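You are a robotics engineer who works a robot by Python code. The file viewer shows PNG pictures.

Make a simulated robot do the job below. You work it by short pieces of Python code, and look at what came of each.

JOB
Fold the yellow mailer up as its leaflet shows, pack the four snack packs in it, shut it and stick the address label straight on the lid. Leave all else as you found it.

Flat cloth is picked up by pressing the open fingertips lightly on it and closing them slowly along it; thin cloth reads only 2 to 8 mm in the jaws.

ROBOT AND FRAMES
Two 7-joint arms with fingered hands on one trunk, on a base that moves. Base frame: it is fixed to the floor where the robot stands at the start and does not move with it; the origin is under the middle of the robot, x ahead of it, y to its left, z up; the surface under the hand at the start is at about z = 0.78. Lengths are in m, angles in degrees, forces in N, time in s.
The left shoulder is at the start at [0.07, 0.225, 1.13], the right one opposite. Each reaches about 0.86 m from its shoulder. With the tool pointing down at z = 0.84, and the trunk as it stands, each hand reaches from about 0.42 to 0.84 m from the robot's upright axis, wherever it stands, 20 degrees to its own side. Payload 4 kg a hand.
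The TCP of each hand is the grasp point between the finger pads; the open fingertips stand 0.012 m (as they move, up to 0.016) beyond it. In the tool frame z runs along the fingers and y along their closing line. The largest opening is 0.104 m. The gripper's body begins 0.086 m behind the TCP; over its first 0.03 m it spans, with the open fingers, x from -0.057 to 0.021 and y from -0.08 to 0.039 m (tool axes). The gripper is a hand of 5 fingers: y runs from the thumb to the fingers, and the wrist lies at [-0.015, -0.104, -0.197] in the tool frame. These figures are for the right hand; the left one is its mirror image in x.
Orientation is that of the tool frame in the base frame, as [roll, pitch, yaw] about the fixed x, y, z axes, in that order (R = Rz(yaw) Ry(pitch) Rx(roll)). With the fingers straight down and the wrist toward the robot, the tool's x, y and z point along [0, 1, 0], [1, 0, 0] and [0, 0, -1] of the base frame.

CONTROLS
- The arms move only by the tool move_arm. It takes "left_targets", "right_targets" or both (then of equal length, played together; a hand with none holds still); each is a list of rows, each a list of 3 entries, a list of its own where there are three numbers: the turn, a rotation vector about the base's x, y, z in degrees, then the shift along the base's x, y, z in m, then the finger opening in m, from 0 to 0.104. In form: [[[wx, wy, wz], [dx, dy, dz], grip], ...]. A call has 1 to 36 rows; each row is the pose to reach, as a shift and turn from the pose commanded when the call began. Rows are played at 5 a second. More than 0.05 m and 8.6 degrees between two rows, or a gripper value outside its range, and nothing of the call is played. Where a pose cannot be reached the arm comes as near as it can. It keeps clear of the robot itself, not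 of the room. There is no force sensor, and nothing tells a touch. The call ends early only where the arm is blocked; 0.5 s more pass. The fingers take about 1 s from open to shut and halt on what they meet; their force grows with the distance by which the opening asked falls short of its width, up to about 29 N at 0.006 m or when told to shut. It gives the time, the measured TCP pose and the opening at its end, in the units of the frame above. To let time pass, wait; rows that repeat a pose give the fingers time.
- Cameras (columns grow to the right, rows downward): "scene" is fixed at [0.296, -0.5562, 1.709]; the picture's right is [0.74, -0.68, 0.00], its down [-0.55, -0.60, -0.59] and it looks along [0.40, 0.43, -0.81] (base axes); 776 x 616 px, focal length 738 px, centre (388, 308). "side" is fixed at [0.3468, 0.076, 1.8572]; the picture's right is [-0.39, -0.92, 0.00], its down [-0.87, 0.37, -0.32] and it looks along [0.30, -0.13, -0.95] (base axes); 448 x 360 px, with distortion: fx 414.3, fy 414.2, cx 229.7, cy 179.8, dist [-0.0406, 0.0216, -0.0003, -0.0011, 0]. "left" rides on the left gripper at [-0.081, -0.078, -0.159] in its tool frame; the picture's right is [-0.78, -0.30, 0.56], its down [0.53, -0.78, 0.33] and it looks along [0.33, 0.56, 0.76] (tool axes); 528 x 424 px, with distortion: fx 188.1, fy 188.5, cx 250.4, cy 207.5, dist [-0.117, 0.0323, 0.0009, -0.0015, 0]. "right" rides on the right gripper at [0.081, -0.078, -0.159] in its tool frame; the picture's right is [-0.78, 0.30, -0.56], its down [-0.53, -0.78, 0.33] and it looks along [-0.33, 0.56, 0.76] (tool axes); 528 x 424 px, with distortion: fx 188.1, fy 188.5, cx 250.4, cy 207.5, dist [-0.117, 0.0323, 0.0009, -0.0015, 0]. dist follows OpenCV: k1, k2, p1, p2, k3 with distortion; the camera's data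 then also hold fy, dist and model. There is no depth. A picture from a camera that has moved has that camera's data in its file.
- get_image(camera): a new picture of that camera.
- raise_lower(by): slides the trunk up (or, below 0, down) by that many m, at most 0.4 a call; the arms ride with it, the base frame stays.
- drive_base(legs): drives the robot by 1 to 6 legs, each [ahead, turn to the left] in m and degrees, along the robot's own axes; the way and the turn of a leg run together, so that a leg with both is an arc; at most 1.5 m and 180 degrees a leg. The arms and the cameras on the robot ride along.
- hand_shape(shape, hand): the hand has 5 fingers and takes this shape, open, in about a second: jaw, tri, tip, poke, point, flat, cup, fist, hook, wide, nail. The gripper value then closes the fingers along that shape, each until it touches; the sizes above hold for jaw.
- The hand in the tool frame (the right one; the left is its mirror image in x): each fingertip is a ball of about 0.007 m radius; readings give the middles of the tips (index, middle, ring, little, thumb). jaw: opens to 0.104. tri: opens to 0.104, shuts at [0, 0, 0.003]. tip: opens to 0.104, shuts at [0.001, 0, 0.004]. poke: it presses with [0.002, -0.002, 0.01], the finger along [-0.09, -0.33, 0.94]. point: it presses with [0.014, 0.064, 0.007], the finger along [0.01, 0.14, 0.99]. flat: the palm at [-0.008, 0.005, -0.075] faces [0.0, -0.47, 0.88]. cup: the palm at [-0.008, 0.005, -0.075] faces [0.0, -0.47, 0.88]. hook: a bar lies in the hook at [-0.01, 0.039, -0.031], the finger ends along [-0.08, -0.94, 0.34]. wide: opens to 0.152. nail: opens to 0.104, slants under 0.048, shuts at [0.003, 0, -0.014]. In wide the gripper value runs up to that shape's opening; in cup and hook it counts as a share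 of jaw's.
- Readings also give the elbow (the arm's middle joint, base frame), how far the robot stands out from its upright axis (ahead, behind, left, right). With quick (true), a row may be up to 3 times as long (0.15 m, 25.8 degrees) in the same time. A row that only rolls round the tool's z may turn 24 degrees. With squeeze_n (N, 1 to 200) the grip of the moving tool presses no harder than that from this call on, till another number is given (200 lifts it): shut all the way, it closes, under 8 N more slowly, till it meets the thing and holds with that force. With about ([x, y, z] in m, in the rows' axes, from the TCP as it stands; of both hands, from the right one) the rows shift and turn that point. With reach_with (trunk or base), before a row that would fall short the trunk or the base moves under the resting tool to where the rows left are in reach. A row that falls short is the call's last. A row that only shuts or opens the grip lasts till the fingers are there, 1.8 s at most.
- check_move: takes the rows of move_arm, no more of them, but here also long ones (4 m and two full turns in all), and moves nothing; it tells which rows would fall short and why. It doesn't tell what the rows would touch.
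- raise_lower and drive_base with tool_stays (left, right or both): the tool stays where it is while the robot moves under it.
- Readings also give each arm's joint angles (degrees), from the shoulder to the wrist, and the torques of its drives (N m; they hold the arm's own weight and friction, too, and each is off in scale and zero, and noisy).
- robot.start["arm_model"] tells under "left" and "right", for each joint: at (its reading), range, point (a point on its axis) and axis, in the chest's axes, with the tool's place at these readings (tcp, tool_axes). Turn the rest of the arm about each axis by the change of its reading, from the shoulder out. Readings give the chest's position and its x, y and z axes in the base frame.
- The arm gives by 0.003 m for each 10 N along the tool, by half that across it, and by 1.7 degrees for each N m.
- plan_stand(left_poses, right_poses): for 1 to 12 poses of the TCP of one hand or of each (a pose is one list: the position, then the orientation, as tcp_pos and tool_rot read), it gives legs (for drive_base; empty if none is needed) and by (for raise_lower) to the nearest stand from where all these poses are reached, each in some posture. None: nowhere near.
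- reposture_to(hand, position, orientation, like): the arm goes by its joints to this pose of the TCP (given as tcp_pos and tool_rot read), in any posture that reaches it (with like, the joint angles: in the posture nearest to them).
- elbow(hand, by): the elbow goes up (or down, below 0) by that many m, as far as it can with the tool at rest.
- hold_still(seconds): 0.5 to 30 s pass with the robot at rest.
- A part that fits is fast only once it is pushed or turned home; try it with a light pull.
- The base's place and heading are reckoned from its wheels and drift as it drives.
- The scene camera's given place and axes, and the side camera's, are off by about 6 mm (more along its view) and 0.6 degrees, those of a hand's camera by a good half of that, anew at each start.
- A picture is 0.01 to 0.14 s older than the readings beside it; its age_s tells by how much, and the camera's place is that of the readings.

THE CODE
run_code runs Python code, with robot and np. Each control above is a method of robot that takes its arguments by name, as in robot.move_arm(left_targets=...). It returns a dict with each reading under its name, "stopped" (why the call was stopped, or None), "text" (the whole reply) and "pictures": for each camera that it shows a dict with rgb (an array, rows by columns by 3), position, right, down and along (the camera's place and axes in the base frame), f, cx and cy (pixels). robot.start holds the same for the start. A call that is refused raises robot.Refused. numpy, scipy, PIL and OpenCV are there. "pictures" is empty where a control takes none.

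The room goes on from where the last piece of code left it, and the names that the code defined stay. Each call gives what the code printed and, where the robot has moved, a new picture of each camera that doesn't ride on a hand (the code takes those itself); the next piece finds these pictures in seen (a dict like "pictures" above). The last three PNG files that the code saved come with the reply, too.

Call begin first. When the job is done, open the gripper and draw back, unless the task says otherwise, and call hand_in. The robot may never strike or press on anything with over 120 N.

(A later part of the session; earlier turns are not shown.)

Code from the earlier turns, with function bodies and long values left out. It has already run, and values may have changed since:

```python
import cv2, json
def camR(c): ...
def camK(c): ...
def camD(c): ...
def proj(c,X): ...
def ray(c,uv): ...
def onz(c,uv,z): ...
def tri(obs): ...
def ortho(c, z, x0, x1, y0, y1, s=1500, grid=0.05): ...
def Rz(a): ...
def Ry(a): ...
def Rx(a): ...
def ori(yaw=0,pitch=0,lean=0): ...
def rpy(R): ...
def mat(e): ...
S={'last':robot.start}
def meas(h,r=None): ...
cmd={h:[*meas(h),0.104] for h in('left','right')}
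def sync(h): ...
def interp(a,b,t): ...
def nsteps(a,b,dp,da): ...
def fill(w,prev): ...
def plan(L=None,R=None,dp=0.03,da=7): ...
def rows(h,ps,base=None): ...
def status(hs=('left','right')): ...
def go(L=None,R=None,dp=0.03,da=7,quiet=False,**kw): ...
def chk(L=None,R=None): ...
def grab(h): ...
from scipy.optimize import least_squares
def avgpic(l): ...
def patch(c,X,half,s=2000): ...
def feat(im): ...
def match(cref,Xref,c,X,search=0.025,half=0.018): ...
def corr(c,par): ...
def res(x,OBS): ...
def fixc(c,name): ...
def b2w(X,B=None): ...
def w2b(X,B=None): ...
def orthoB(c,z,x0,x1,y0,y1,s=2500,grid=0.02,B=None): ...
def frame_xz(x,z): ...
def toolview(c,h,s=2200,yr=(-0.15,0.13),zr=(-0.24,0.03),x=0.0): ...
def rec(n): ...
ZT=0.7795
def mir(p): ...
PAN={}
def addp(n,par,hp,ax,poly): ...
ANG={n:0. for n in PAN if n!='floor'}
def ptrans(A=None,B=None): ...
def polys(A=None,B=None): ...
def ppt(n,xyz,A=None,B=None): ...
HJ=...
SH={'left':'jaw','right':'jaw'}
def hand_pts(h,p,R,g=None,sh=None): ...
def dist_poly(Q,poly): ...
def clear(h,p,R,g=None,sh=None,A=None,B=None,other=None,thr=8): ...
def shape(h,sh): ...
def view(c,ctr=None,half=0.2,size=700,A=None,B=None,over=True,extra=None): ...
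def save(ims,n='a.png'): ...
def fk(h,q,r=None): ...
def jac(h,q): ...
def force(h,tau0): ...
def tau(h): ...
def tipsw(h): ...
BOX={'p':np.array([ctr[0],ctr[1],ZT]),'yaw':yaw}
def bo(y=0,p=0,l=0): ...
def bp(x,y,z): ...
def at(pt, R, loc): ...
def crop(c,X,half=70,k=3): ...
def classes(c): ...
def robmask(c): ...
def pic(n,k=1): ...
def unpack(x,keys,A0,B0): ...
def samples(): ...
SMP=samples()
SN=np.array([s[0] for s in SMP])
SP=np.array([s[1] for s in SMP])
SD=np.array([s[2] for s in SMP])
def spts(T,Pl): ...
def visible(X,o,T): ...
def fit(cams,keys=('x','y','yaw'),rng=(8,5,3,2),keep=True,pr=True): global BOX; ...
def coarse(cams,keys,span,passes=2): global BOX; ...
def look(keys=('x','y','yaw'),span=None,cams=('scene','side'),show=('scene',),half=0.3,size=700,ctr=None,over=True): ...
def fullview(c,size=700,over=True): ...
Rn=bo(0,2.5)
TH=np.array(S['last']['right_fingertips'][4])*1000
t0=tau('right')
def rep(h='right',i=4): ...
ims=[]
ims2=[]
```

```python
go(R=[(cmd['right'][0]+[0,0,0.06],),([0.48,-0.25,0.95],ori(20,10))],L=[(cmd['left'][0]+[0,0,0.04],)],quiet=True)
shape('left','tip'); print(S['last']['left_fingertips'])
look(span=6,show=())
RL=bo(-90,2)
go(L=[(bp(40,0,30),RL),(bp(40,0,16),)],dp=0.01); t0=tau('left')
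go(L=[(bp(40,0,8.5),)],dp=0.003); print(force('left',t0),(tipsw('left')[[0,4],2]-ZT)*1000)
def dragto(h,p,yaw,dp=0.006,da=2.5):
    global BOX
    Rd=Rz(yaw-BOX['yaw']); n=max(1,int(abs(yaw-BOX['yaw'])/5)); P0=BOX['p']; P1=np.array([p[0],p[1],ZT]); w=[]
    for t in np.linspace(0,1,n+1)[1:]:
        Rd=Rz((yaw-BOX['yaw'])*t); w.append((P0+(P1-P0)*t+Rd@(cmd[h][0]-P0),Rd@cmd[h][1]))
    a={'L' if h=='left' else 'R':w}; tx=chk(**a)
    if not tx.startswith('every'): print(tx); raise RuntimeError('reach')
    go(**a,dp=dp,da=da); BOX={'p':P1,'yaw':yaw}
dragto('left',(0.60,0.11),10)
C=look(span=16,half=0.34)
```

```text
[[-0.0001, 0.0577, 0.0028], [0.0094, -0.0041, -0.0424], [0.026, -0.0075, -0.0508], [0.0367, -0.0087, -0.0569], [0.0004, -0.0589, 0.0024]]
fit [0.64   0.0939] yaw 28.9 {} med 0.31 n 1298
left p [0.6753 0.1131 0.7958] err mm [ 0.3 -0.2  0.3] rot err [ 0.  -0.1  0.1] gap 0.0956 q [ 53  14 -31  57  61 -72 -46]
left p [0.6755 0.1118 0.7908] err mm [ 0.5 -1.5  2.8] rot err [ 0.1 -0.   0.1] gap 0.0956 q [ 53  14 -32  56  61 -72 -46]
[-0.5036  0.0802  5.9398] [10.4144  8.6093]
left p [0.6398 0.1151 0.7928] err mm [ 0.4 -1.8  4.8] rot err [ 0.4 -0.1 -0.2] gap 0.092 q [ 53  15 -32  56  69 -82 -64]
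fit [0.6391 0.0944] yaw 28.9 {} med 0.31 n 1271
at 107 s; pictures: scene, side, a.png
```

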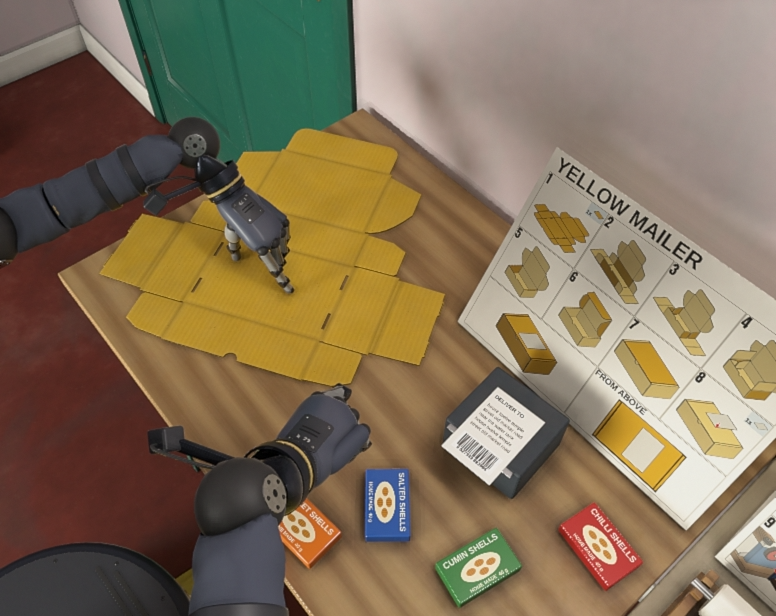

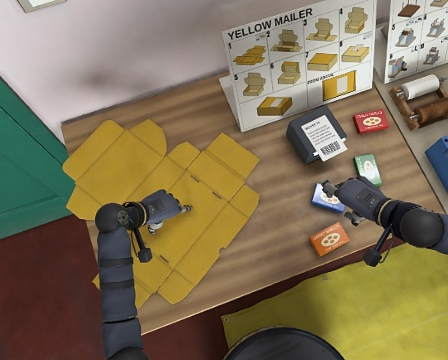

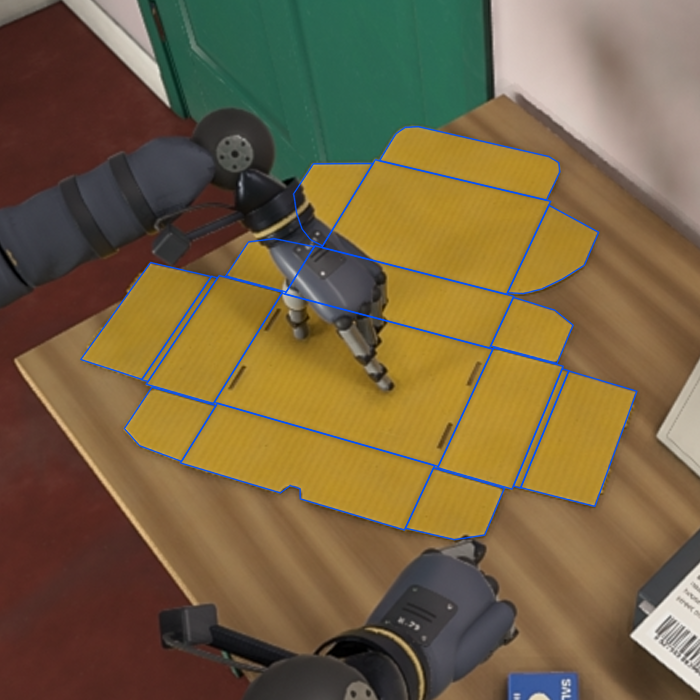

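```python
go(L=[(cmd['left'][0]+[0,0,0.04],)],quiet=True)
shape('left','point'); shape('right','point')
IX={h:np.array(S['last'][h+'_fingertips'][0])*1000 for h in cmd}; print(IX)
RL=ori(-10,10); RR=ori(25,20)
wl=[(at(bp(156,152,70),RL,IX['left']),RL),(at(bp(156,152,14),RL,IX['left']),RL)]
wr=[(at(bp(156,-152,70),RR,IX['right']),RR),(at(bp(156,-152,14),RR,IX['right']),RR)]
print(chk(L=wl,R=wr)); print(clear('right',*wr[-1],other=wl[-1]))
go(L=wl[:1]); go(R=wr[:1]); go(L=wl[1:],R=wr[1:],dp=0.02)
go(L=[(at(bp(156,152,6),RL,IX['left']),)],R=[(at(bp(156,-152,6),RR,IX['right']),)],dp=0.003)
for h in cmd: print(w2b(tipsw(h)[0])*1000)
```

```text
{'left': array([-13.6,  63.1,   0.1]), 'right': array([13.8, 64.3, -1.4])}
every row is in reach
left fingertips at the last pose, as now bent (base frame): [[0.702, 0.303, 0.794], [0.628, 0.34, 0.839], [0.627, 0.355, 0.843], [0.629, 0.367, 0.846], [0.666, 0.306, 0.815]]
right fingertips at the last pose, as now bent (base frame): [[0.849, 0.037, 0.793], [0.782, -0.021, 0.816], [0.784, -0.036, 0.823], [0.788, -0.048, 0.826], [0.813, 0.025, 0.808]]
{eBR: (ix2, (4.5)), table: (ix2, (2.0))}
left p [0.6426 0.3257 0.8387] err mm [-0.7 -1.4  0.1] rot err [-0.1 -0.3  0.1] gap 0.0958 q [ 30  35 -12  91  38 -67   1]
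right p [ 0.8006 -0.0015  0.8262] err mm [-0.1 -0.5  0. ] rot err [-0.1  0.2 -0.3] gap 0.0962 q [ 72   3 -78  34  59 -25  14]
left p [0.6431 0.3264 0.7829] err mm [-0.2 -0.7  0.3] rot err [ 0.1 -0.2 -0. ] gap 0.0958 q [ 26  33 -13  86  37 -59  -1]
right p [ 0.801  -0.0028  0.7701] err mm [ 0.3 -1.8 -0.1] rot err [-0.1  0.2 -0.3] gap 0.0962 q [ 68  -6 -71  15  75 -17 -13]
left p [0.6427 0.3249 0.7765] err mm [-0.6 -2.2  1.9] rot err [ 0.1 -0.2 -0. ] gap 0.0958 q [ 26  33 -13  86  37 -58  -1]
right p [ 0.7986 -0.0007  0.764 ] err mm [-2.1  0.3  1.8] rot err [-0.   0.1 -0.3] gap 0.0 q [ 64 -14  16  12  10 -22 -36]
[153.4563 150.0075   8.0602]
[ 154.61   -150.243     6.6944]
at 124 s; pictures: scene, side
```

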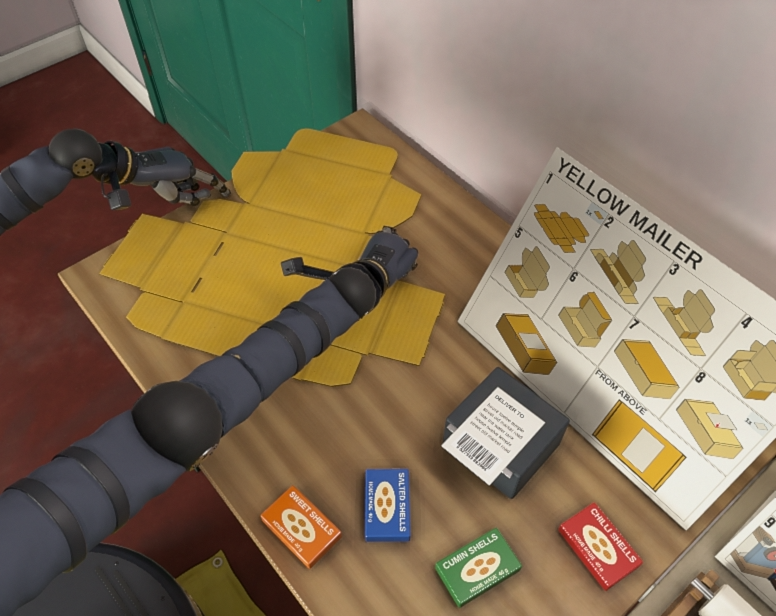

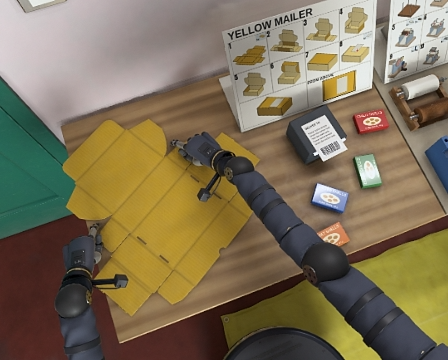

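```python
print(S['last']['right_elbow'])
piv=bp(148,152,0); y0=BOX['yaw']
def poseB(yw,shift=(0,0)):
    return {'p':piv-Rz(yw)@np.array([.148,.152,0])+np.array([*shift,0]),'yaw':yw}
def fing(B): 
    return dict(L=[(at(b2w([.148,.152,.0065],B),RL,IX['left']),RL)],R=[(at(b2w([.148,-.152,.0058],B),RR,IX['right']),RR)])
for yw in (y0,24,19,14):
    B=poseB(yw); go(**fing(B),dp=0.006,quiet=True); print(yw,S['last']['right_elbow'],np.round(S['last']['right_joint angles']),[w2b(tipsw(h)[0],B)*1000 for h in cmd])
BOX=B
C=look(span=12,half=0.34,show=())
```

```text
[0.3682, -0.1482, 1.0043]
28.93590255662547 [0.3537, -0.1472, 0.9782] [ 58. -14.   9.  22.  12. -28. -33.] [array([146.9142, 151.1378,   8.093 ]), array([ 148.9689, -153.2213,    7.0729])]
24 [0.322, -0.1581, 0.926] [ 48. -12.  -3.  43.  15. -36. -25.] [array([146.886 , 150.6309,   7.5602]), array([ 146.8231, -151.248 ,    6.627 ])]
19 [0.2989, -0.1835, 0.8962] [ 41.  -6. -13.  55.  18. -40. -16.] [array([146.8856, 150.7932,   7.7602]), array([ 146.6511, -150.9263,    6.6545])]
14 [0.2843, -0.2213, 0.8801] [ 37.   0. -22.  65.  19. -42.  -6.] [array([146.8738, 150.6278,   7.8602]), array([ 146.8121, -151.6841,    7.1045])]
fit [0.5859 0.1011] yaw 16.8 {} med 0.31 n 1286
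at 129 s; pictures: scene, side
```

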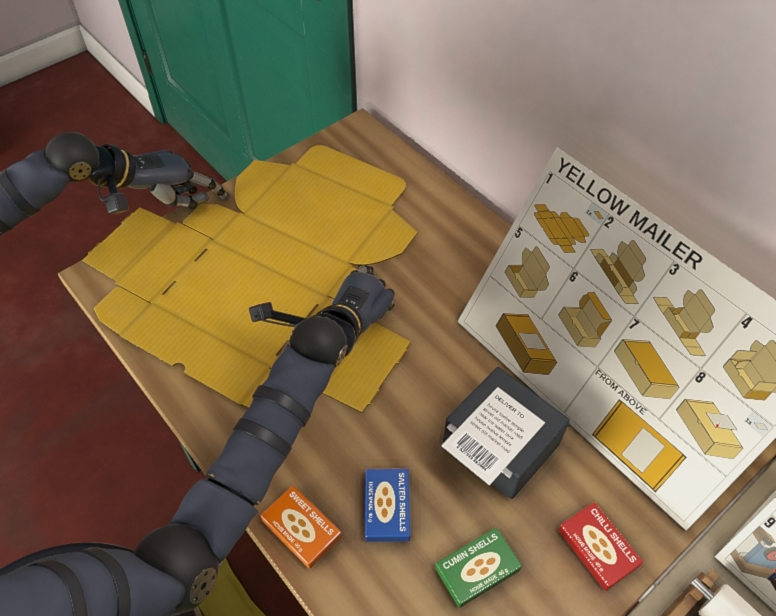

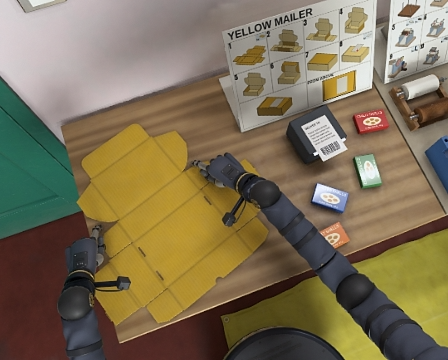

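```python
r=robot.elbow(hand='right',by=0.08); S['last']=r; print(r['right_elbow']); status()
go(R=[(cmd['right'][0]+[-0.07,0.02,0],)],dp=0.006); print(S['last']['right_elbow'])
BOX={'p':BOX['p']+[-0.04,0.01,0],'yaw':8.}
C=look(span=16,half=0.34,show=())
print([w2b(tipsw(h)[0])*1000 for h in cmd])
```

```text
[0.3369, -0.3163, 0.9589]
left p [0.636  0.3223 0.7765] err mm [-0.3 -0.9  1.4] rot err [ 0.1 -0.2 -0. ] gap 0.0958 q [ 24  33 -12  88  37 -58   0]
right p [ 0.7203 -0.0332  0.7643] err mm [0.1 0.6 2.3] rot err [ 0.4 -0.1 -0.2] gap 0.0959 q [ 56  18 -71  65  28 -30  37]
right p [ 0.6509 -0.0149  0.7622] err mm [ 0.7 -1.1  0.2] rot err [ 0.3 -0.2 -0.6] gap 0.0 q [ 49  23 -68  83  15 -41  47]
[0.3117, -0.3337, 0.93]
fit [0.5416 0.135 ] yaw 5.2 {} med 0.33 n 1272
[array([166.4204, 148.8206,   8.2153]), array([ 147.7635, -127.6601,    4.8543])]
at 134 s; pictures: scene, side
```

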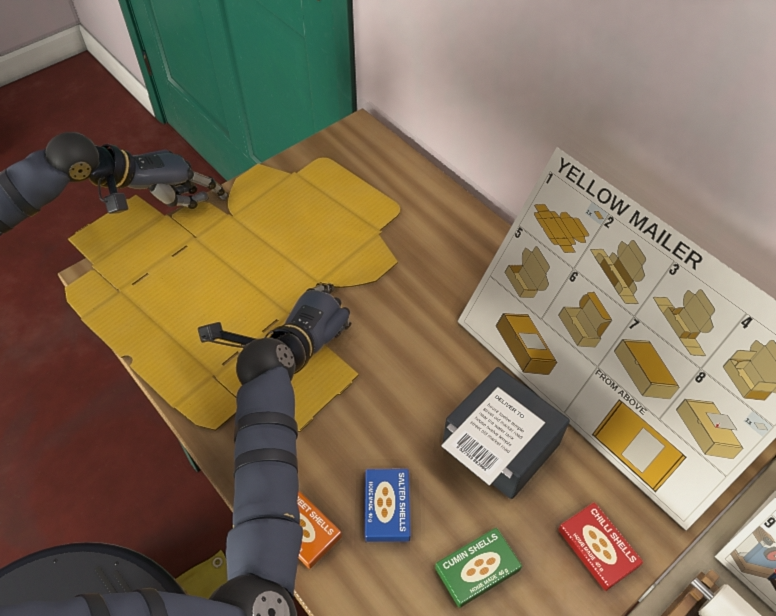

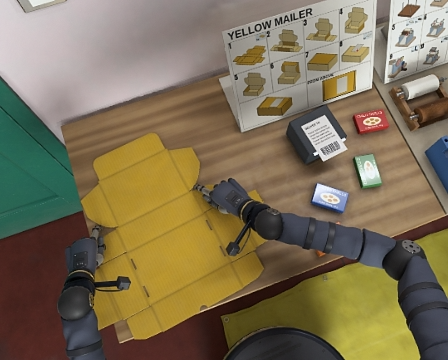

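```python
B={'p':np.array([0.505,0.137,ZT]),'yaw':0.}
go(L=[(at(b2w([.148,.150,.0065],B),RL,IX['left']),RL)],R=[(at(b2w([.148,-.130,.0058],B),RR,IX['right']),RR)],dp=0.005)
go(L=[(cmd['left'][0]+[0,0,0.06],)],R=[(cmd['right'][0]+[0,0,0.06],)],quiet=True)
BOX=B; C=look(span=8,show=())
TH=np.array([1,-28,-15.])
for yw in (0,20,40,60):
  for pt in (25,):
    Rn=bo(yw,pt); print(yw,pt,chk(R=[(at(bp(-170,-60,60),Rn,TH),Rn),(at(bp(-165,-60,-12),Rn,TH),Rn),(at(bp(-135,-60,-12),Rn,TH),Rn),(at(bp(-80,-60,60),Rn,TH),Rn)]).split('\nright fingertips')[0])
```

```text
left p [0.5947 0.3122 0.7755] err mm [0.6 1.  0.4] rot err [ 0.  -0.3 -0. ] gap 0.0958 q [ 16  35 -10  99  35 -60   4]
right p [ 0.6046 -0.0301  0.7634] err mm [0.1 0.7 1.4] rot err [ 0.3 -0.3 -0.4] gap 0.0 q [ 44  29 -67  95  11 -46  50]
fit [0.5036 0.1399] yaw -0.7 {} med 0.35 n 1328
0 25 every row is in reach
20 25 every row is in reach
40 25 every row is in reach
60 25 every row is in reach
at 138 s; pictures: scene, side
```

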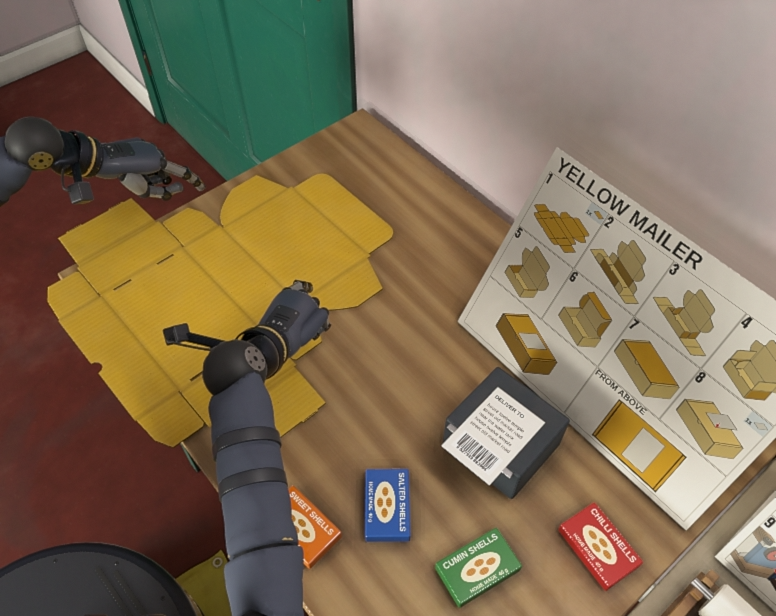

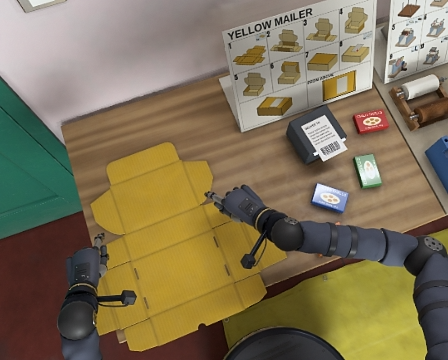

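```python
go(R=[(cmd['right'][0]+[0,0,0.04],),([0.45,-0.12,0.92],ori(20,20))],L=[(cmd['left'][0]+[0,0,0.05],)],quiet=True)
shape('left','jaw'); shape('right','nail'); go(R=[(None,None,0.044)],L=[(None,None,0.05)],quiet=True)
TH=np.array(S['last']['right_fingertips'][4])*1000; print(TH)
RL=bo(-90,-1); wl=[(bp(0,40,90),RL),(bp(0,40,20),RL)]
print(chk(L=wl))
def farc(th,rho,y,off=8):
    t=np.radians(th); return bp(-74-rho*np.cos(t)-off*np.sin(t),y,1.3+rho*np.sin(t)-off*np.cos(t))
for th,pt in((0,25),(15,25),(30,22),(50,18),(70,12),(90,8),(105,0),(120,-5),(130,-10)):
    Rn=bo(10,pt); print(th,clear('right',at(farc(th,61,-55),Rn,TH),Rn,A={'F':th},other=(bp(0,40,14),RL)))
go(L=wl); t0=tau('left'); go(L=[(bp(0,40,8),)],dp=0.004); print(force('left',t0))
```

```text
[  0.2 -30.  -13.9]
every row is in reach
left fingertips at the last pose, as now bent (base frame): [[0.498, 0.148, 0.795], [0.515, 0.148, 0.795], [0.531, 0.147, 0.799], [0.547, 0.144, 0.811], [0.504, 0.213, 0.797]]
0 {F: (th2, (-2.8)), table: (th1, (-18.7))}
15 {F: (th2, (-3.3)), table: (th1, (-2.6))}
30 {F: (th2, (-3.5))}
50 {F: (th2, (-3.7))}
70 {F: (th2, (-3.6)), hand: (ix0, palm, (26.9))}
90 {F: (th2, (-3.3)), hand: (ix0, mi0, (22.0))}
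105 {F: (th2, (-3.1)), hand: (ix1, mi0, (13.2))}
120 {F: (th2, (-2.7)), hand: (ix1, ri0, (10.9))}
130 {F: (th2, (-2.5)), hand: (ix0, li0, (11.0))}
left p [0.5039 0.179  0.7993] err mm [-0.2 -0.9 -0.2] rot err [-0.2  0.1  0.1] gap 0.0499 q [ 36  34 -30  92  78 -90 -59]
left p [0.5056 0.1773 0.7945] err mm [ 1.5 -2.6  7. ] rot err [-1.  -0.2 -0.1] gap 0.0495 q [ 35  34 -30  91  78 -89 -60]
[-1.3466 -0.9936 13.3326]
at 149 s; pictures: scene, side
```

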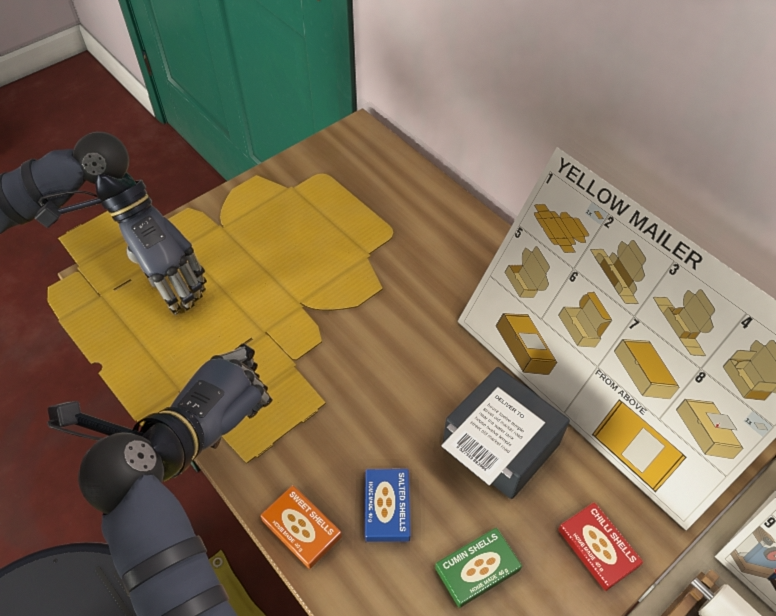

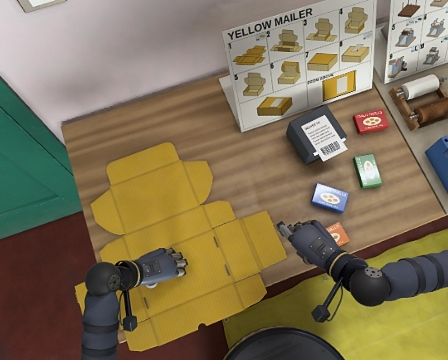

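```python
def fpose(th,rho=61,y=-55,off=8):
    pt=np.interp(th,[0,15,30,50,70,90,105,120,130],[26,25,22,18,12,8,0,-5,-10]); Rn=bo(10,pt); return (at(farc(th,rho,y,off),Rn,TH),Rn)
Rn=bo(10,26)
go(R=[(at(bp(-166,-55,60),Rn,TH),Rn)]); print(S['last']['right_elbow'])
go(R=[(at(bp(-163,-55,-10),Rn,TH),Rn),fpose(0,off=11)],dp=0.008); t0=tau('right')
for th in (15,30,50,70,90):
    go(R=[fpose(th-8),fpose(th)],dp=0.005,quiet=True); rep()
ANG['F']=90
C=look(('x','y','yaw','F','eFL','eFR'),span=(6,6,4,20,20,20),show=('scene','right'),half=0.25,size=600)
```

```text
right p [0.3677 0.0917 0.8398] err mm [-1.9 -0.4 -0.4] rot err [-0.1  0.1 -0.2] gap 0.0437 q [  36    5  -88  123  -28 -106   72]
[0.2605, -0.2317, 0.8588]
right p [0.4021 0.0916 0.7701] err mm [ 1.5 -0.1 -0.4] rot err [-0.1  0.2 -0.2] gap 0.0437 q [ 34   9 -90 112 -28 -93  80]
F [ 1.7  0.4 -4.2] tip [-134.7  -54.5    8.3] err [ 0.3  0.4 -0.8]
F [-0.8 -1.  -4.7] tip [-130.9  -53.5   24.8] err [ 0.2 -0.1 -1.5]
F [-2.3 -1.7 -4.6] tip [-119.4  -54.7   41.6] err [ 0.2 -0.4 -1.8]
F [-4.8 -1.9 -1.9] tip [-102.7  -54.9   56.4] err [-0.2 -0.7 -0.1]
F [-5.2 -1.8 -0.7] tip [-82.2 -53.7  62.6] err [ 0.6 -0.4 -0.2]
fit [0.5045 0.1395] yaw -0.1 {'F': 80.5, 'eFL': 3.2, 'eFR': -0.1} med 0.46 n 1211
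at 162 s; pictures: scene, side, a.png
```

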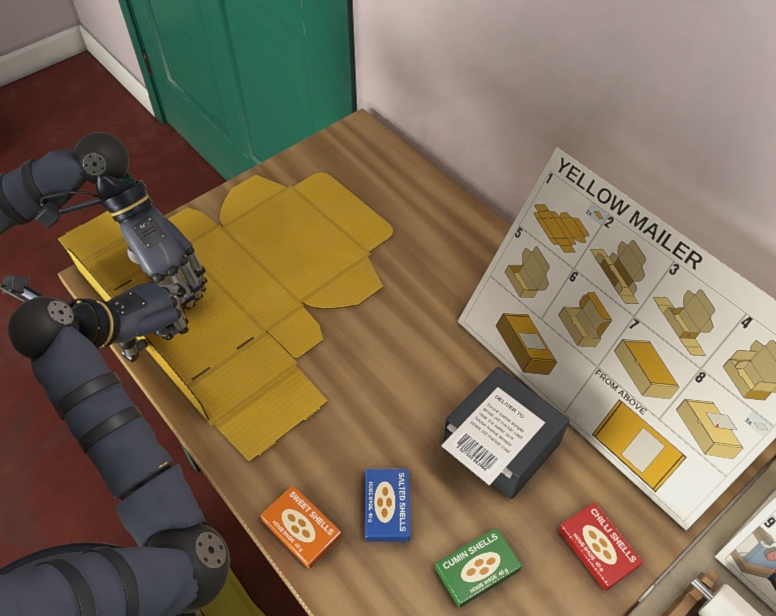

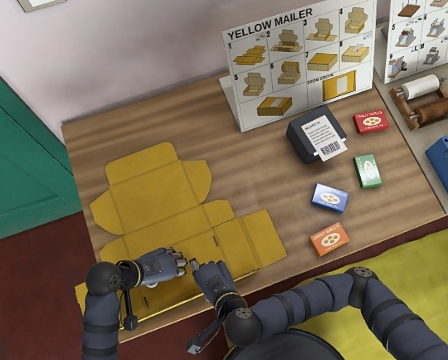

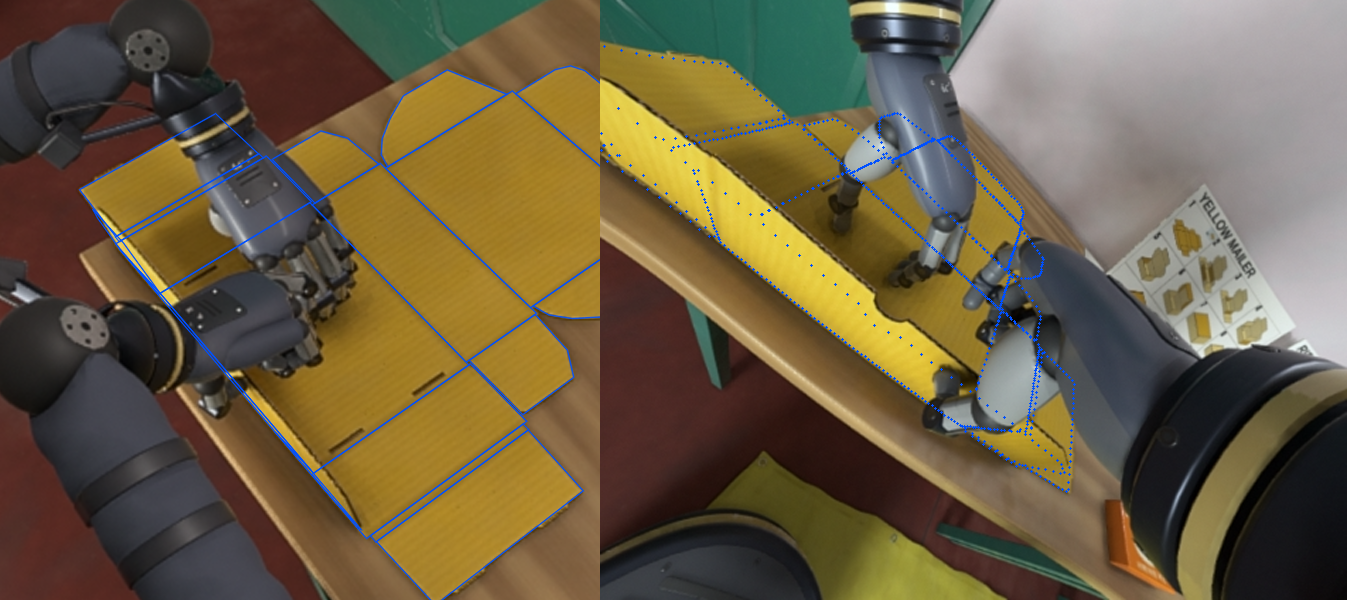

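```python
def scan(cams,key,vals):
    # edge score over one angle
    D=[]
    for c in cams:
        f,Y,rob=classes(c); lf=np.log(f+20); gx=cv2.Sobel(lf,cv2.CV_32F,1,0)/8; gy=cv2.Sobel(lf,cv2.CV_32F,0,1)/8
        rob=cv2.dilate((rob&(f.sum(-1)<430)).astype(np.uint8),np.ones((3,3)))>0
        ok=(cv2.dilate(Y.astype(np.float32),np.ones((5,5)))>0.5)&~robmask(c)&~rob
        D.append((gx*ok[...,None],gy*ok[...,None]))
    T0=ptrans({key:10});T1=ptrans({key:30}); mv=np.linalg.norm(spts(T0,SP)-spts(T1,SP),axis=1)>0.01; sc=[]
    for v in vals:
        T=ptrans({key:v}); X=spts(T,SP)[mv]; X2=spts(T,SP+SD*0.002)[mv]; t=0
        for c,(gx,gy) in zip(cams,D):
            u=proj(c,X); tg=proj(c,X2)-u; nr=np.c_[-tg[:,1],tg[:,0]]/(np.linalg.norm(tg,axis=1,keepdims=True)+1e-9)
            u=np.clip(u,-5,2000).astype(np.float32); rm=lambda I:cv2.remap(I,u[None,:,0],u[None,:,1],cv2.INTER_LINEAR)[0]
            g=np.linalg.norm(rm(gx)*nr[:,:1]+rm(gy)*nr[:,1:],axis=1)
            t+=(np.minimum(g,0.2)*visible(X,c['position'],T)).sum()
        sc.append(t)
    sc=np.array(sc); pk=[i for i in range(len(sc)) if sc[i]==sc[max(0,i-3):i+4].max()]; pk=sorted(pk,key=lambda i:-sc[i])[:3]
    print(key,[(float(vals[i]),round(float(sc[i]),1)) for i in pk]); ANG[key]=float(vals[pk[0]]); return ANG[key]
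ANG.update(eFL=0,eFR=0); scan([C['right'],C['side']],'F',np.arange(60,110,1.))
go(R=[fpose(t) for t in (75,60,45,30)],dp=0.005,quiet=True); rep()
C={n:pic(n) for n in('scene','side','right','left')}
scan([C['right'],C['side'],C['left']],'F',np.arange(20,110,1.))
save([view(C['scene'],half=0.25,size=600),fullview(C['right'],600)])
```

```text
F [(88.0, 16.8), (66.0, 12.3), (107.0, 4.1)]
F [-1.  -1.3  1.4] tip [-132.5  -54.3   24.6] err [-0.4 -0.8 -1.1]
F [(51.0, 19.8), (38.0, 9.9), (88.0, 6.1)]
at 165 s; pictures: scene, side, a.png
```

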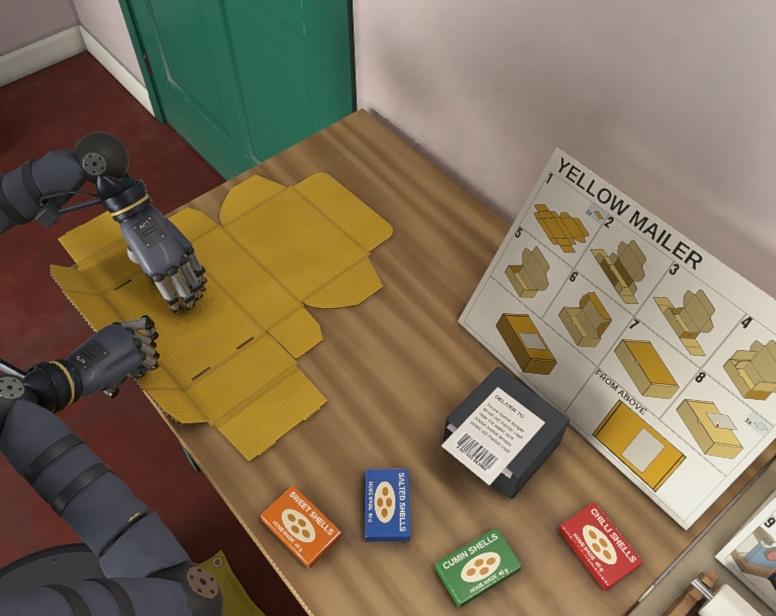

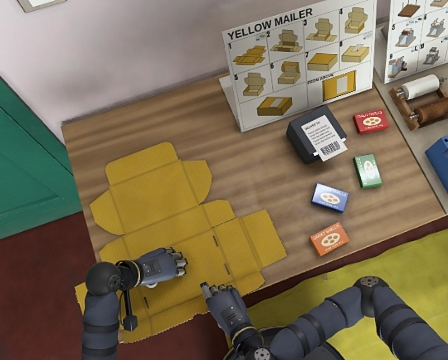

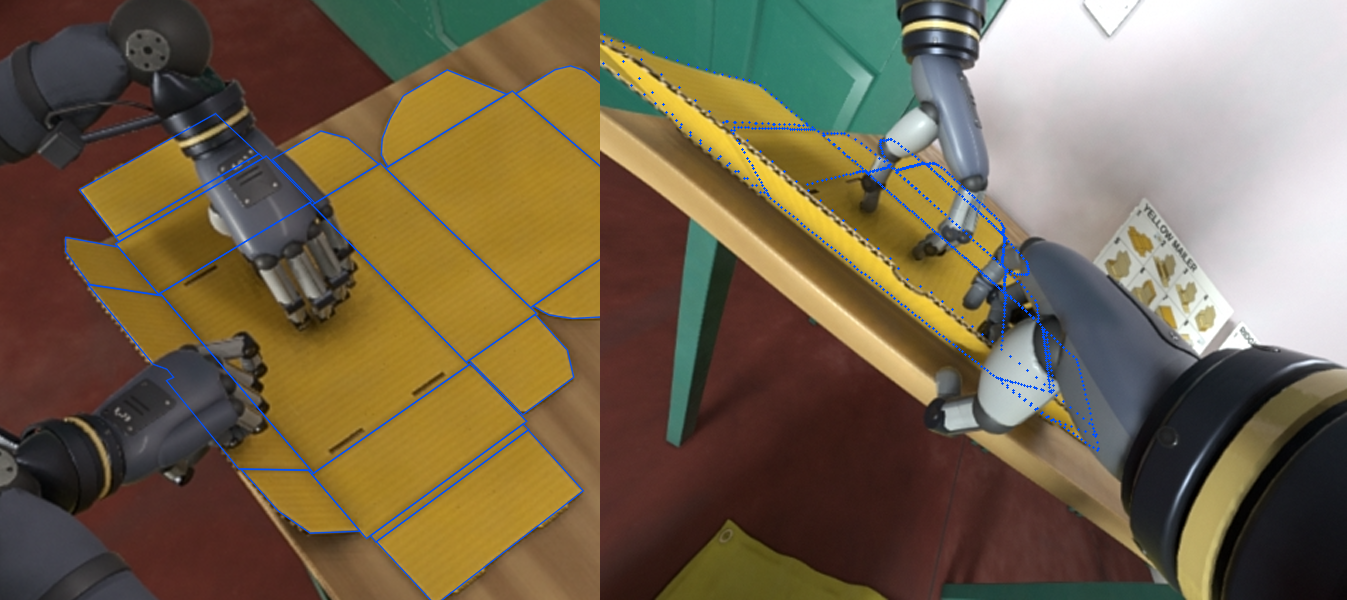

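```python
print(clear('right',*cmd['right']))
def hold(s): S['last']=robot.hold_still(seconds=s)
hold(5); C={n:pic(n) for n in('side','right')}; scan([C['right'],C['side']],'F',np.arange(20,110,1.))
go(R=[fpose(t,y=-62) for t in (45,60,75,90)],dp=0.008,quiet=True)
go(R=[fpose(t,y=-66) for t in (100,110,120,130)],dp=0.005,quiet=True); rep()
C={n:pic(n) for n in('side','right','left')}; scan([C['right'],C['side'],C['left']],'F',np.arange(100,150,1.))
im=fullview(C['right'],500)
go(R=[fpose(t,y=-66) for t in (120,105,90,75,60)],dp=0.008,quiet=True); rep()
C={n:pic(n) for n in('side','right','left')}; scan([C['right'],C['side'],C['left']],'F',np.arange(50,130,1.)); print(clear('right',*cmd['right']))
save([im,fullview(C['right'],500)])
```

```text
{F: (mi2, (-0.9))}
F [(48.0, 16.8), (39.0, 9.5), (88.0, 5.8)]
F [-3.5  0.2  0.2] tip [-41.9 -64.5  57.1] err [-1.5  0.9  2.6]
F [(128.0, 20.8), (114.0, 5.3), (100.0, 3.7)]
F [-1.8 -1.8  2.9] tip [-111.1  -64.7   51.5] err [0.5 0.6 0. ]
F [(78.0, 16.6), (90.0, 10.2), (52.0, 10.1)]
{F: (mi2, (-0.5))}
at 178 s; pictures: scene, side, a.png
```

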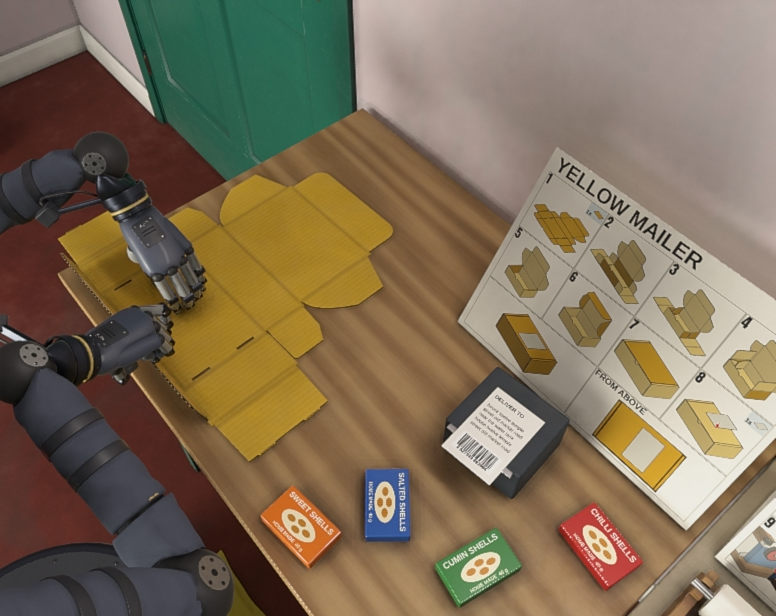

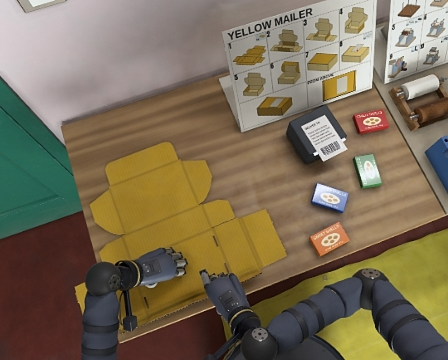

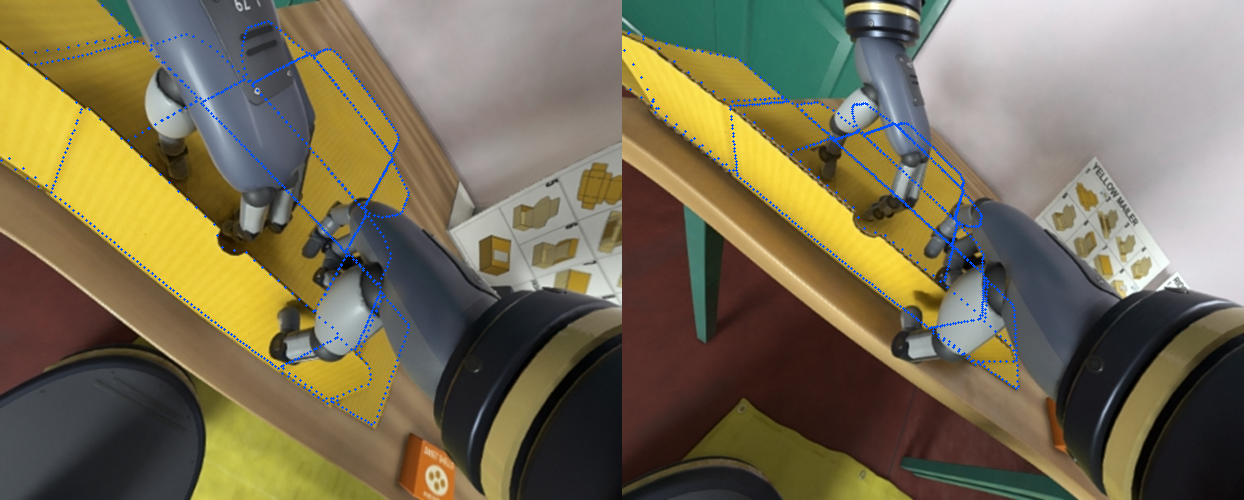

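```python
go(R=[(cmd['right'][0]+[0.012,0,0.012],),(cmd['right'][0]+[0.01,-0.01,0.05],)],dp=0.008,quiet=True); print(clear('right',*cmd['right']))
for i in range(3):
    C={n:pic(n) for n in('side','right','left')}; print(S['last']['time_s']); scan([C['right'],C['side'],C['left']],'F',np.arange(60,120,.5))
    if i<2: hold(10)
```

```text
{}
179.8
F [(78.5, 21.6), (61.0, 11.4), (90.0, 10.6)]
189.8
F [(78.5, 21.5), (90.0, 11.8), (61.0, 11.5)]
199.8
F [(78.5, 21.7), (61.0, 11.4), (90.0, 11.3)]
at 200 s; pictures: scene, side
```

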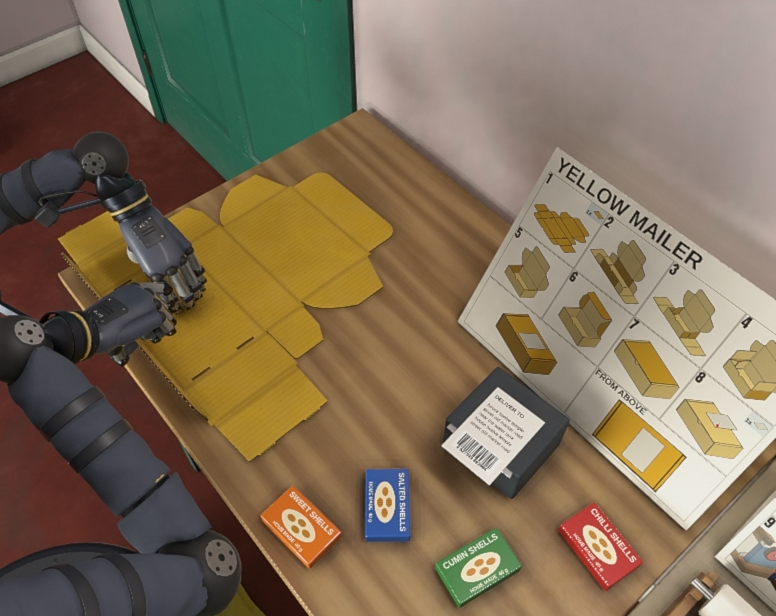

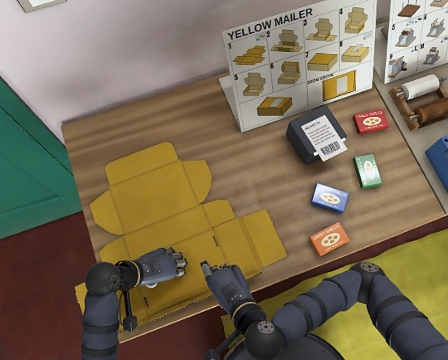

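```python
go(R=[(fpose(70,y=-66)[0]+[0,0,0.03],fpose(70)[1]),fpose(72,y=-66,rho=63)],dp=0.008,quiet=True)
go(R=[fpose(t,y=-66) for t in (85,100,110,120,130)],dp=0.006,quiet=True); rep()
go(R=[fpose(120,y=-66,rho=63),fpose(108,y=-66,rho=66),fpose(96,y=-66,rho=70),fpose(85,y=-66,rho=80),fpose(80,y=-66,rho=110)],dp=0.006,quiet=True)
C={n:pic(n) for n in('side','right','left')}; scan([C['right'],C['side'],C['left']],'F',np.arange(60,130,.5))
```

```text
F [-4.6 -1.6  1.6] tip [-42.  -64.8  55.2] err [ 0.1 -0.   1.4]
F [(91.5, 28.5), (65.5, 10.5), (80.0, 8.5)]
at 208 s; pictures: scene, side
```

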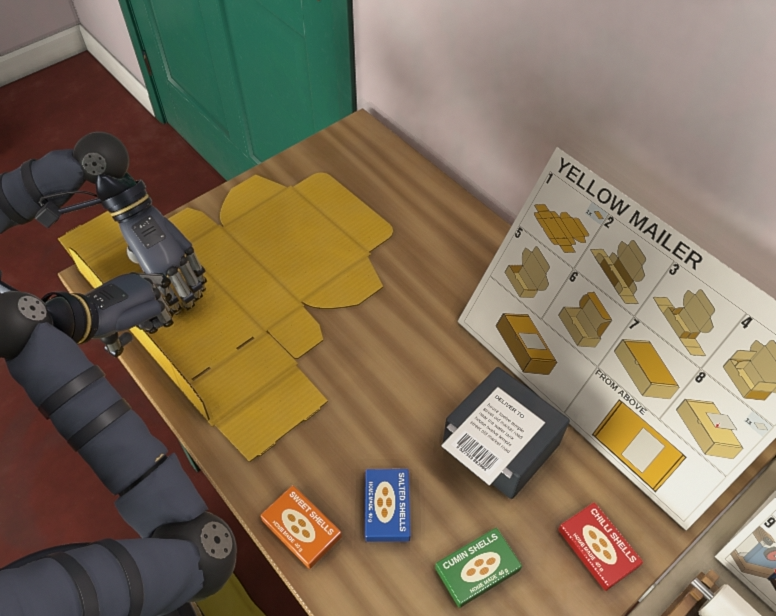

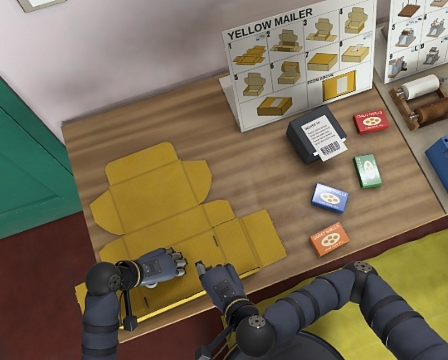

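```python
go(L=[(cmd['left'][0]+[0,0,0.12],),([0.45,0.42,1.0],ori(-50,15))],quiet=True)
go(R=[(cmd['right'][0]+[0,0,0.03],)],quiet=True); shape('right','jaw'); go(R=[(None,None,0.035)],quiet=True)
C=look(('x','y','yaw','F','eFL','eFR','B','lid'),cams=('scene','side','right'),show=())
def carry(h,p,yaw,B=None,pose=None):
    B=B or BOX; pose=pose or cmd[h]
    n=max(1,int(abs(yaw-B['yaw'])/5)); P0=B['p']; P1=np.array([p[0],p[1],ZT]); w=[]
    for t in np.linspace(0,1,n+1)[1:]:
        Rd=Rz((yaw-B['yaw'])*t); w.append((P0+(P1-P0)*t+Rd@(pose[0]-P0),Rd@pose[1]))
    return w
for pt in (0,5):
    Rg=bo(0,pt); g=(bp(-73.5,-25,56),Rg)
    print(chk(R=[(bp(-74,-25,100),Rg),g]+carry('right',(0.52,0.2),45,pose=g)).split('\nright fingertips')[0]); print(clear('right',*g))
```

```text
fit [0.5037 0.1388] yaw -0.1 {'F': 91.2, 'eFL': -0.8, 'eFR': -0.4, 'B': 1.5, 'lid': -1.6} med 0.49 n 1838
every row is in reach
{}
every row is in reach
{}
at 215 s; pictures: scene, side
```

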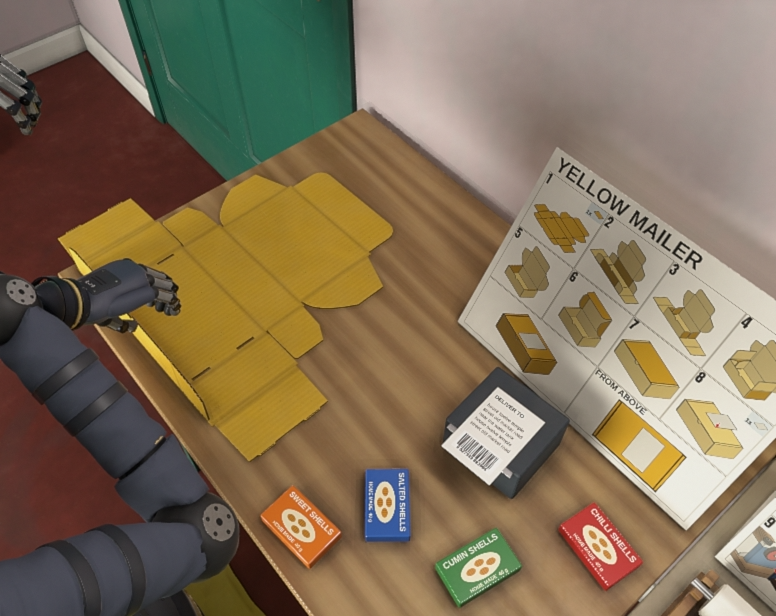

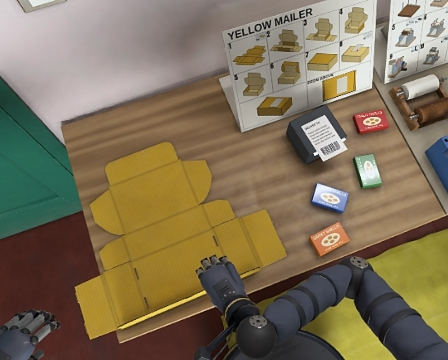

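```python
TB0=np.array([0.402,0.3408]); TBY=-2.47
def tabdist(Pp):
    q=(Pp[:,:2]-TB0)@Rz(TBY)[:2,:2]
    d=np.c_[np.maximum(-q[:,0],0),np.maximum(q[:,1],0),Pp[:,2]-ZT]
    out=(d[:,0]>0)|(d[:,1]>0)
    return np.where(out,np.linalg.norm(np.c_[d[:,:2],np.maximum(d[:,2],0)],axis=1),d[:,2])
def cl(h,p,R,g=None,sh=None,A=None,B=None,other=None,skip=()):
    Pp,rr,nn=hand_pts(h,p,R,g,sh); T=ptrans(A,B); out={}; nn=np.array(nn)
    for n in PAN:
        d=(dist_poly((Pp-T[n][1])@T[n][0],PAN[n][3])-rr-0.001)*1000
        for pn,part in skip:
            if pn==n: d[np.char.startswith(nn,part)]=999
        i=d.argmin(); out[n]=(str(nn[i]),round(float(d[i]),1))
    d=(tabdist(Pp)-rr)*1000; i=d.argmin(); out['table']=(str(nn[i]),round(float(d[i]),1))
    o='left' if h=='right' else 'right'
    P2,r2,n2=hand_pts(o,*(other or cmd[o]))
    D=(np.linalg.norm(Pp[:,None]-P2[None],axis=-1)-rr[:,None]-r2[None])*1000; i,j=np.unravel_index(D.argmin(),D.shape)
    out['hand']=(str(nn[i])+'/'+n2[j],round(float(D[i,j]),1))
    return out
def clear(*a,thr=8,**k):
    return ' '.join('%s:%s=%.0f'%(n,v[0],v[1]) for n,v in cl(*a,**k).items() if v[1]<(thr+15 if n=='hand' else thr))
HJ[('point',0)]=[(-10,-55),(15,-32),(31,-25),(47,-35),(58,-12),(63,0),(33,-30),(3,-30),(-8,-53)]
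ANG.update(B=0,lid=0,eFL=0,eFR=0)
BT={'p':np.array([0.52,0.2,ZT]),'yaw':45.}
IXL=np.array([-13.7,63,0.])
def bpose(th,B,beta=15,pt=35,kap=0.8,rho=58,y=92,off=8):
    t=np.radians(th); P=b2w(np.array([74+rho*np.cos(t)+off*np.sin(t),y,1.3+rho*np.sin(t)-off*np.cos(t)])/1000,B)
    R=Rz(B['yaw'])@Ry(-kap*(th-90))@ori(-90-beta,pt)
    return (at(P,R,IXL),R)
Rh=ori(45,22); hp=(b2w([-0.008,0.03,0.011],BT),Rh,0.0,'jaw')
for beta,pt,kap in((15,35,1),(20,40,0.8),(25,40,0.7),(20,50,0.6)):
    print(beta,pt,kap)
    for th in(0,30,60,90,105,121): print('  ',th,clear('left',*bpose(th,BT,beta,pt,kap),sh='point',A={'B':th},B=BT,other=hp,skip=[('B','ix2'),('lid','ix2')]))
print(clear('right',*hp[:2],g=0,A={'B':121},B=BT,thr=15))
w=[bpose(t,BT,20,40,0.8) for t in (0,30,60,90,121)]
print(chk(L=w))
```

```text
15 35 1
   0 B:ix1=3 lid:ix1=5 eBL:th2=5 DL:ix1=6
   30 B:ix1=3 lid:ix1=5 eBL:th2=5 DL:ix1=6
   60 B:ix1=3 lid:ix1=5 eBL:th2=5 DL:ix1=6
   90 B:ix1=3 lid:ix1=5 eBL:th2=5 DL:ix1=6
   105 B:ix1=3 lid:ix1=5 eBL:th2=5 DL:ix1=6
   121 B:ix1=3 lid:ix1=5 eBL:th2=5 DL:ix1=6
20 40 0.8
   0 B:ix1=2 lid:ix1=4 eBL:ix1=4 DL:ix1=5
   30 B:ix1=3 lid:ix1=5 eBL:ix1=6 DL:ix1=6
   60 B:ix1=3 lid:ix1=6 eBL:ix1=6 DL:ix1=7
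   90 B:ix1=4 lid:ix1=7 eBL:ix1=7
   105 B:ix1=4 lid:ix1=7 eBL:ix1=8
   121 B:ix1=5 lid:ix1=7
25 40 0.7
   0 B:ix1=2 lid:ix1=3 eBL:ix1=4 DL:ix1=4
   30 B:ix1=3 lid:ix1=5 eBL:ix1=6 DL:ix1=6
   60 B:ix1=4 lid:ix1=6 eBL:ix1=7 DL:ix1=8
   90 B:ix1=5 lid:ix1=7
   105 B:ix1=5
   121 B:ix1=6
20 50 0.6
   0 B:ix1=1 lid:ix1=4 eBL:ix1=3 DL:ix1=5
   30 B:ix1=2 lid:ix1=5 eBL:ix1=5 DL:ix1=7
   60 B:ix1=3 lid:ix1=7 eBL:ix1=6
   90 B:ix1=4 eBL:ix1=7
   105 B:ix1=5 eBL:th2=7
   121 B:ix1=5 eBL:th2=6
floor:th2=-4 F:th0=-4 lid:mi0=7 table:th2=-1
left hand would fall short: row 1, 2, 3 (row 1: the arm is stretched; short by 0.041 m and 12.0 degrees; another posture of the arm reaches the last pose; with reach_with the robot looks for a place from which the rows are in reach)
left fingertips at the last pose, as now bent (base frame): [[0.495, 0.329, 0.82], [0.509, 0.335, 0.827], [0.521, 0.342, 0.837], [0.529, 0.35, 0.853], [0.49, 0.388, 0.792]]
at 215 s; pictures: scene, side
```

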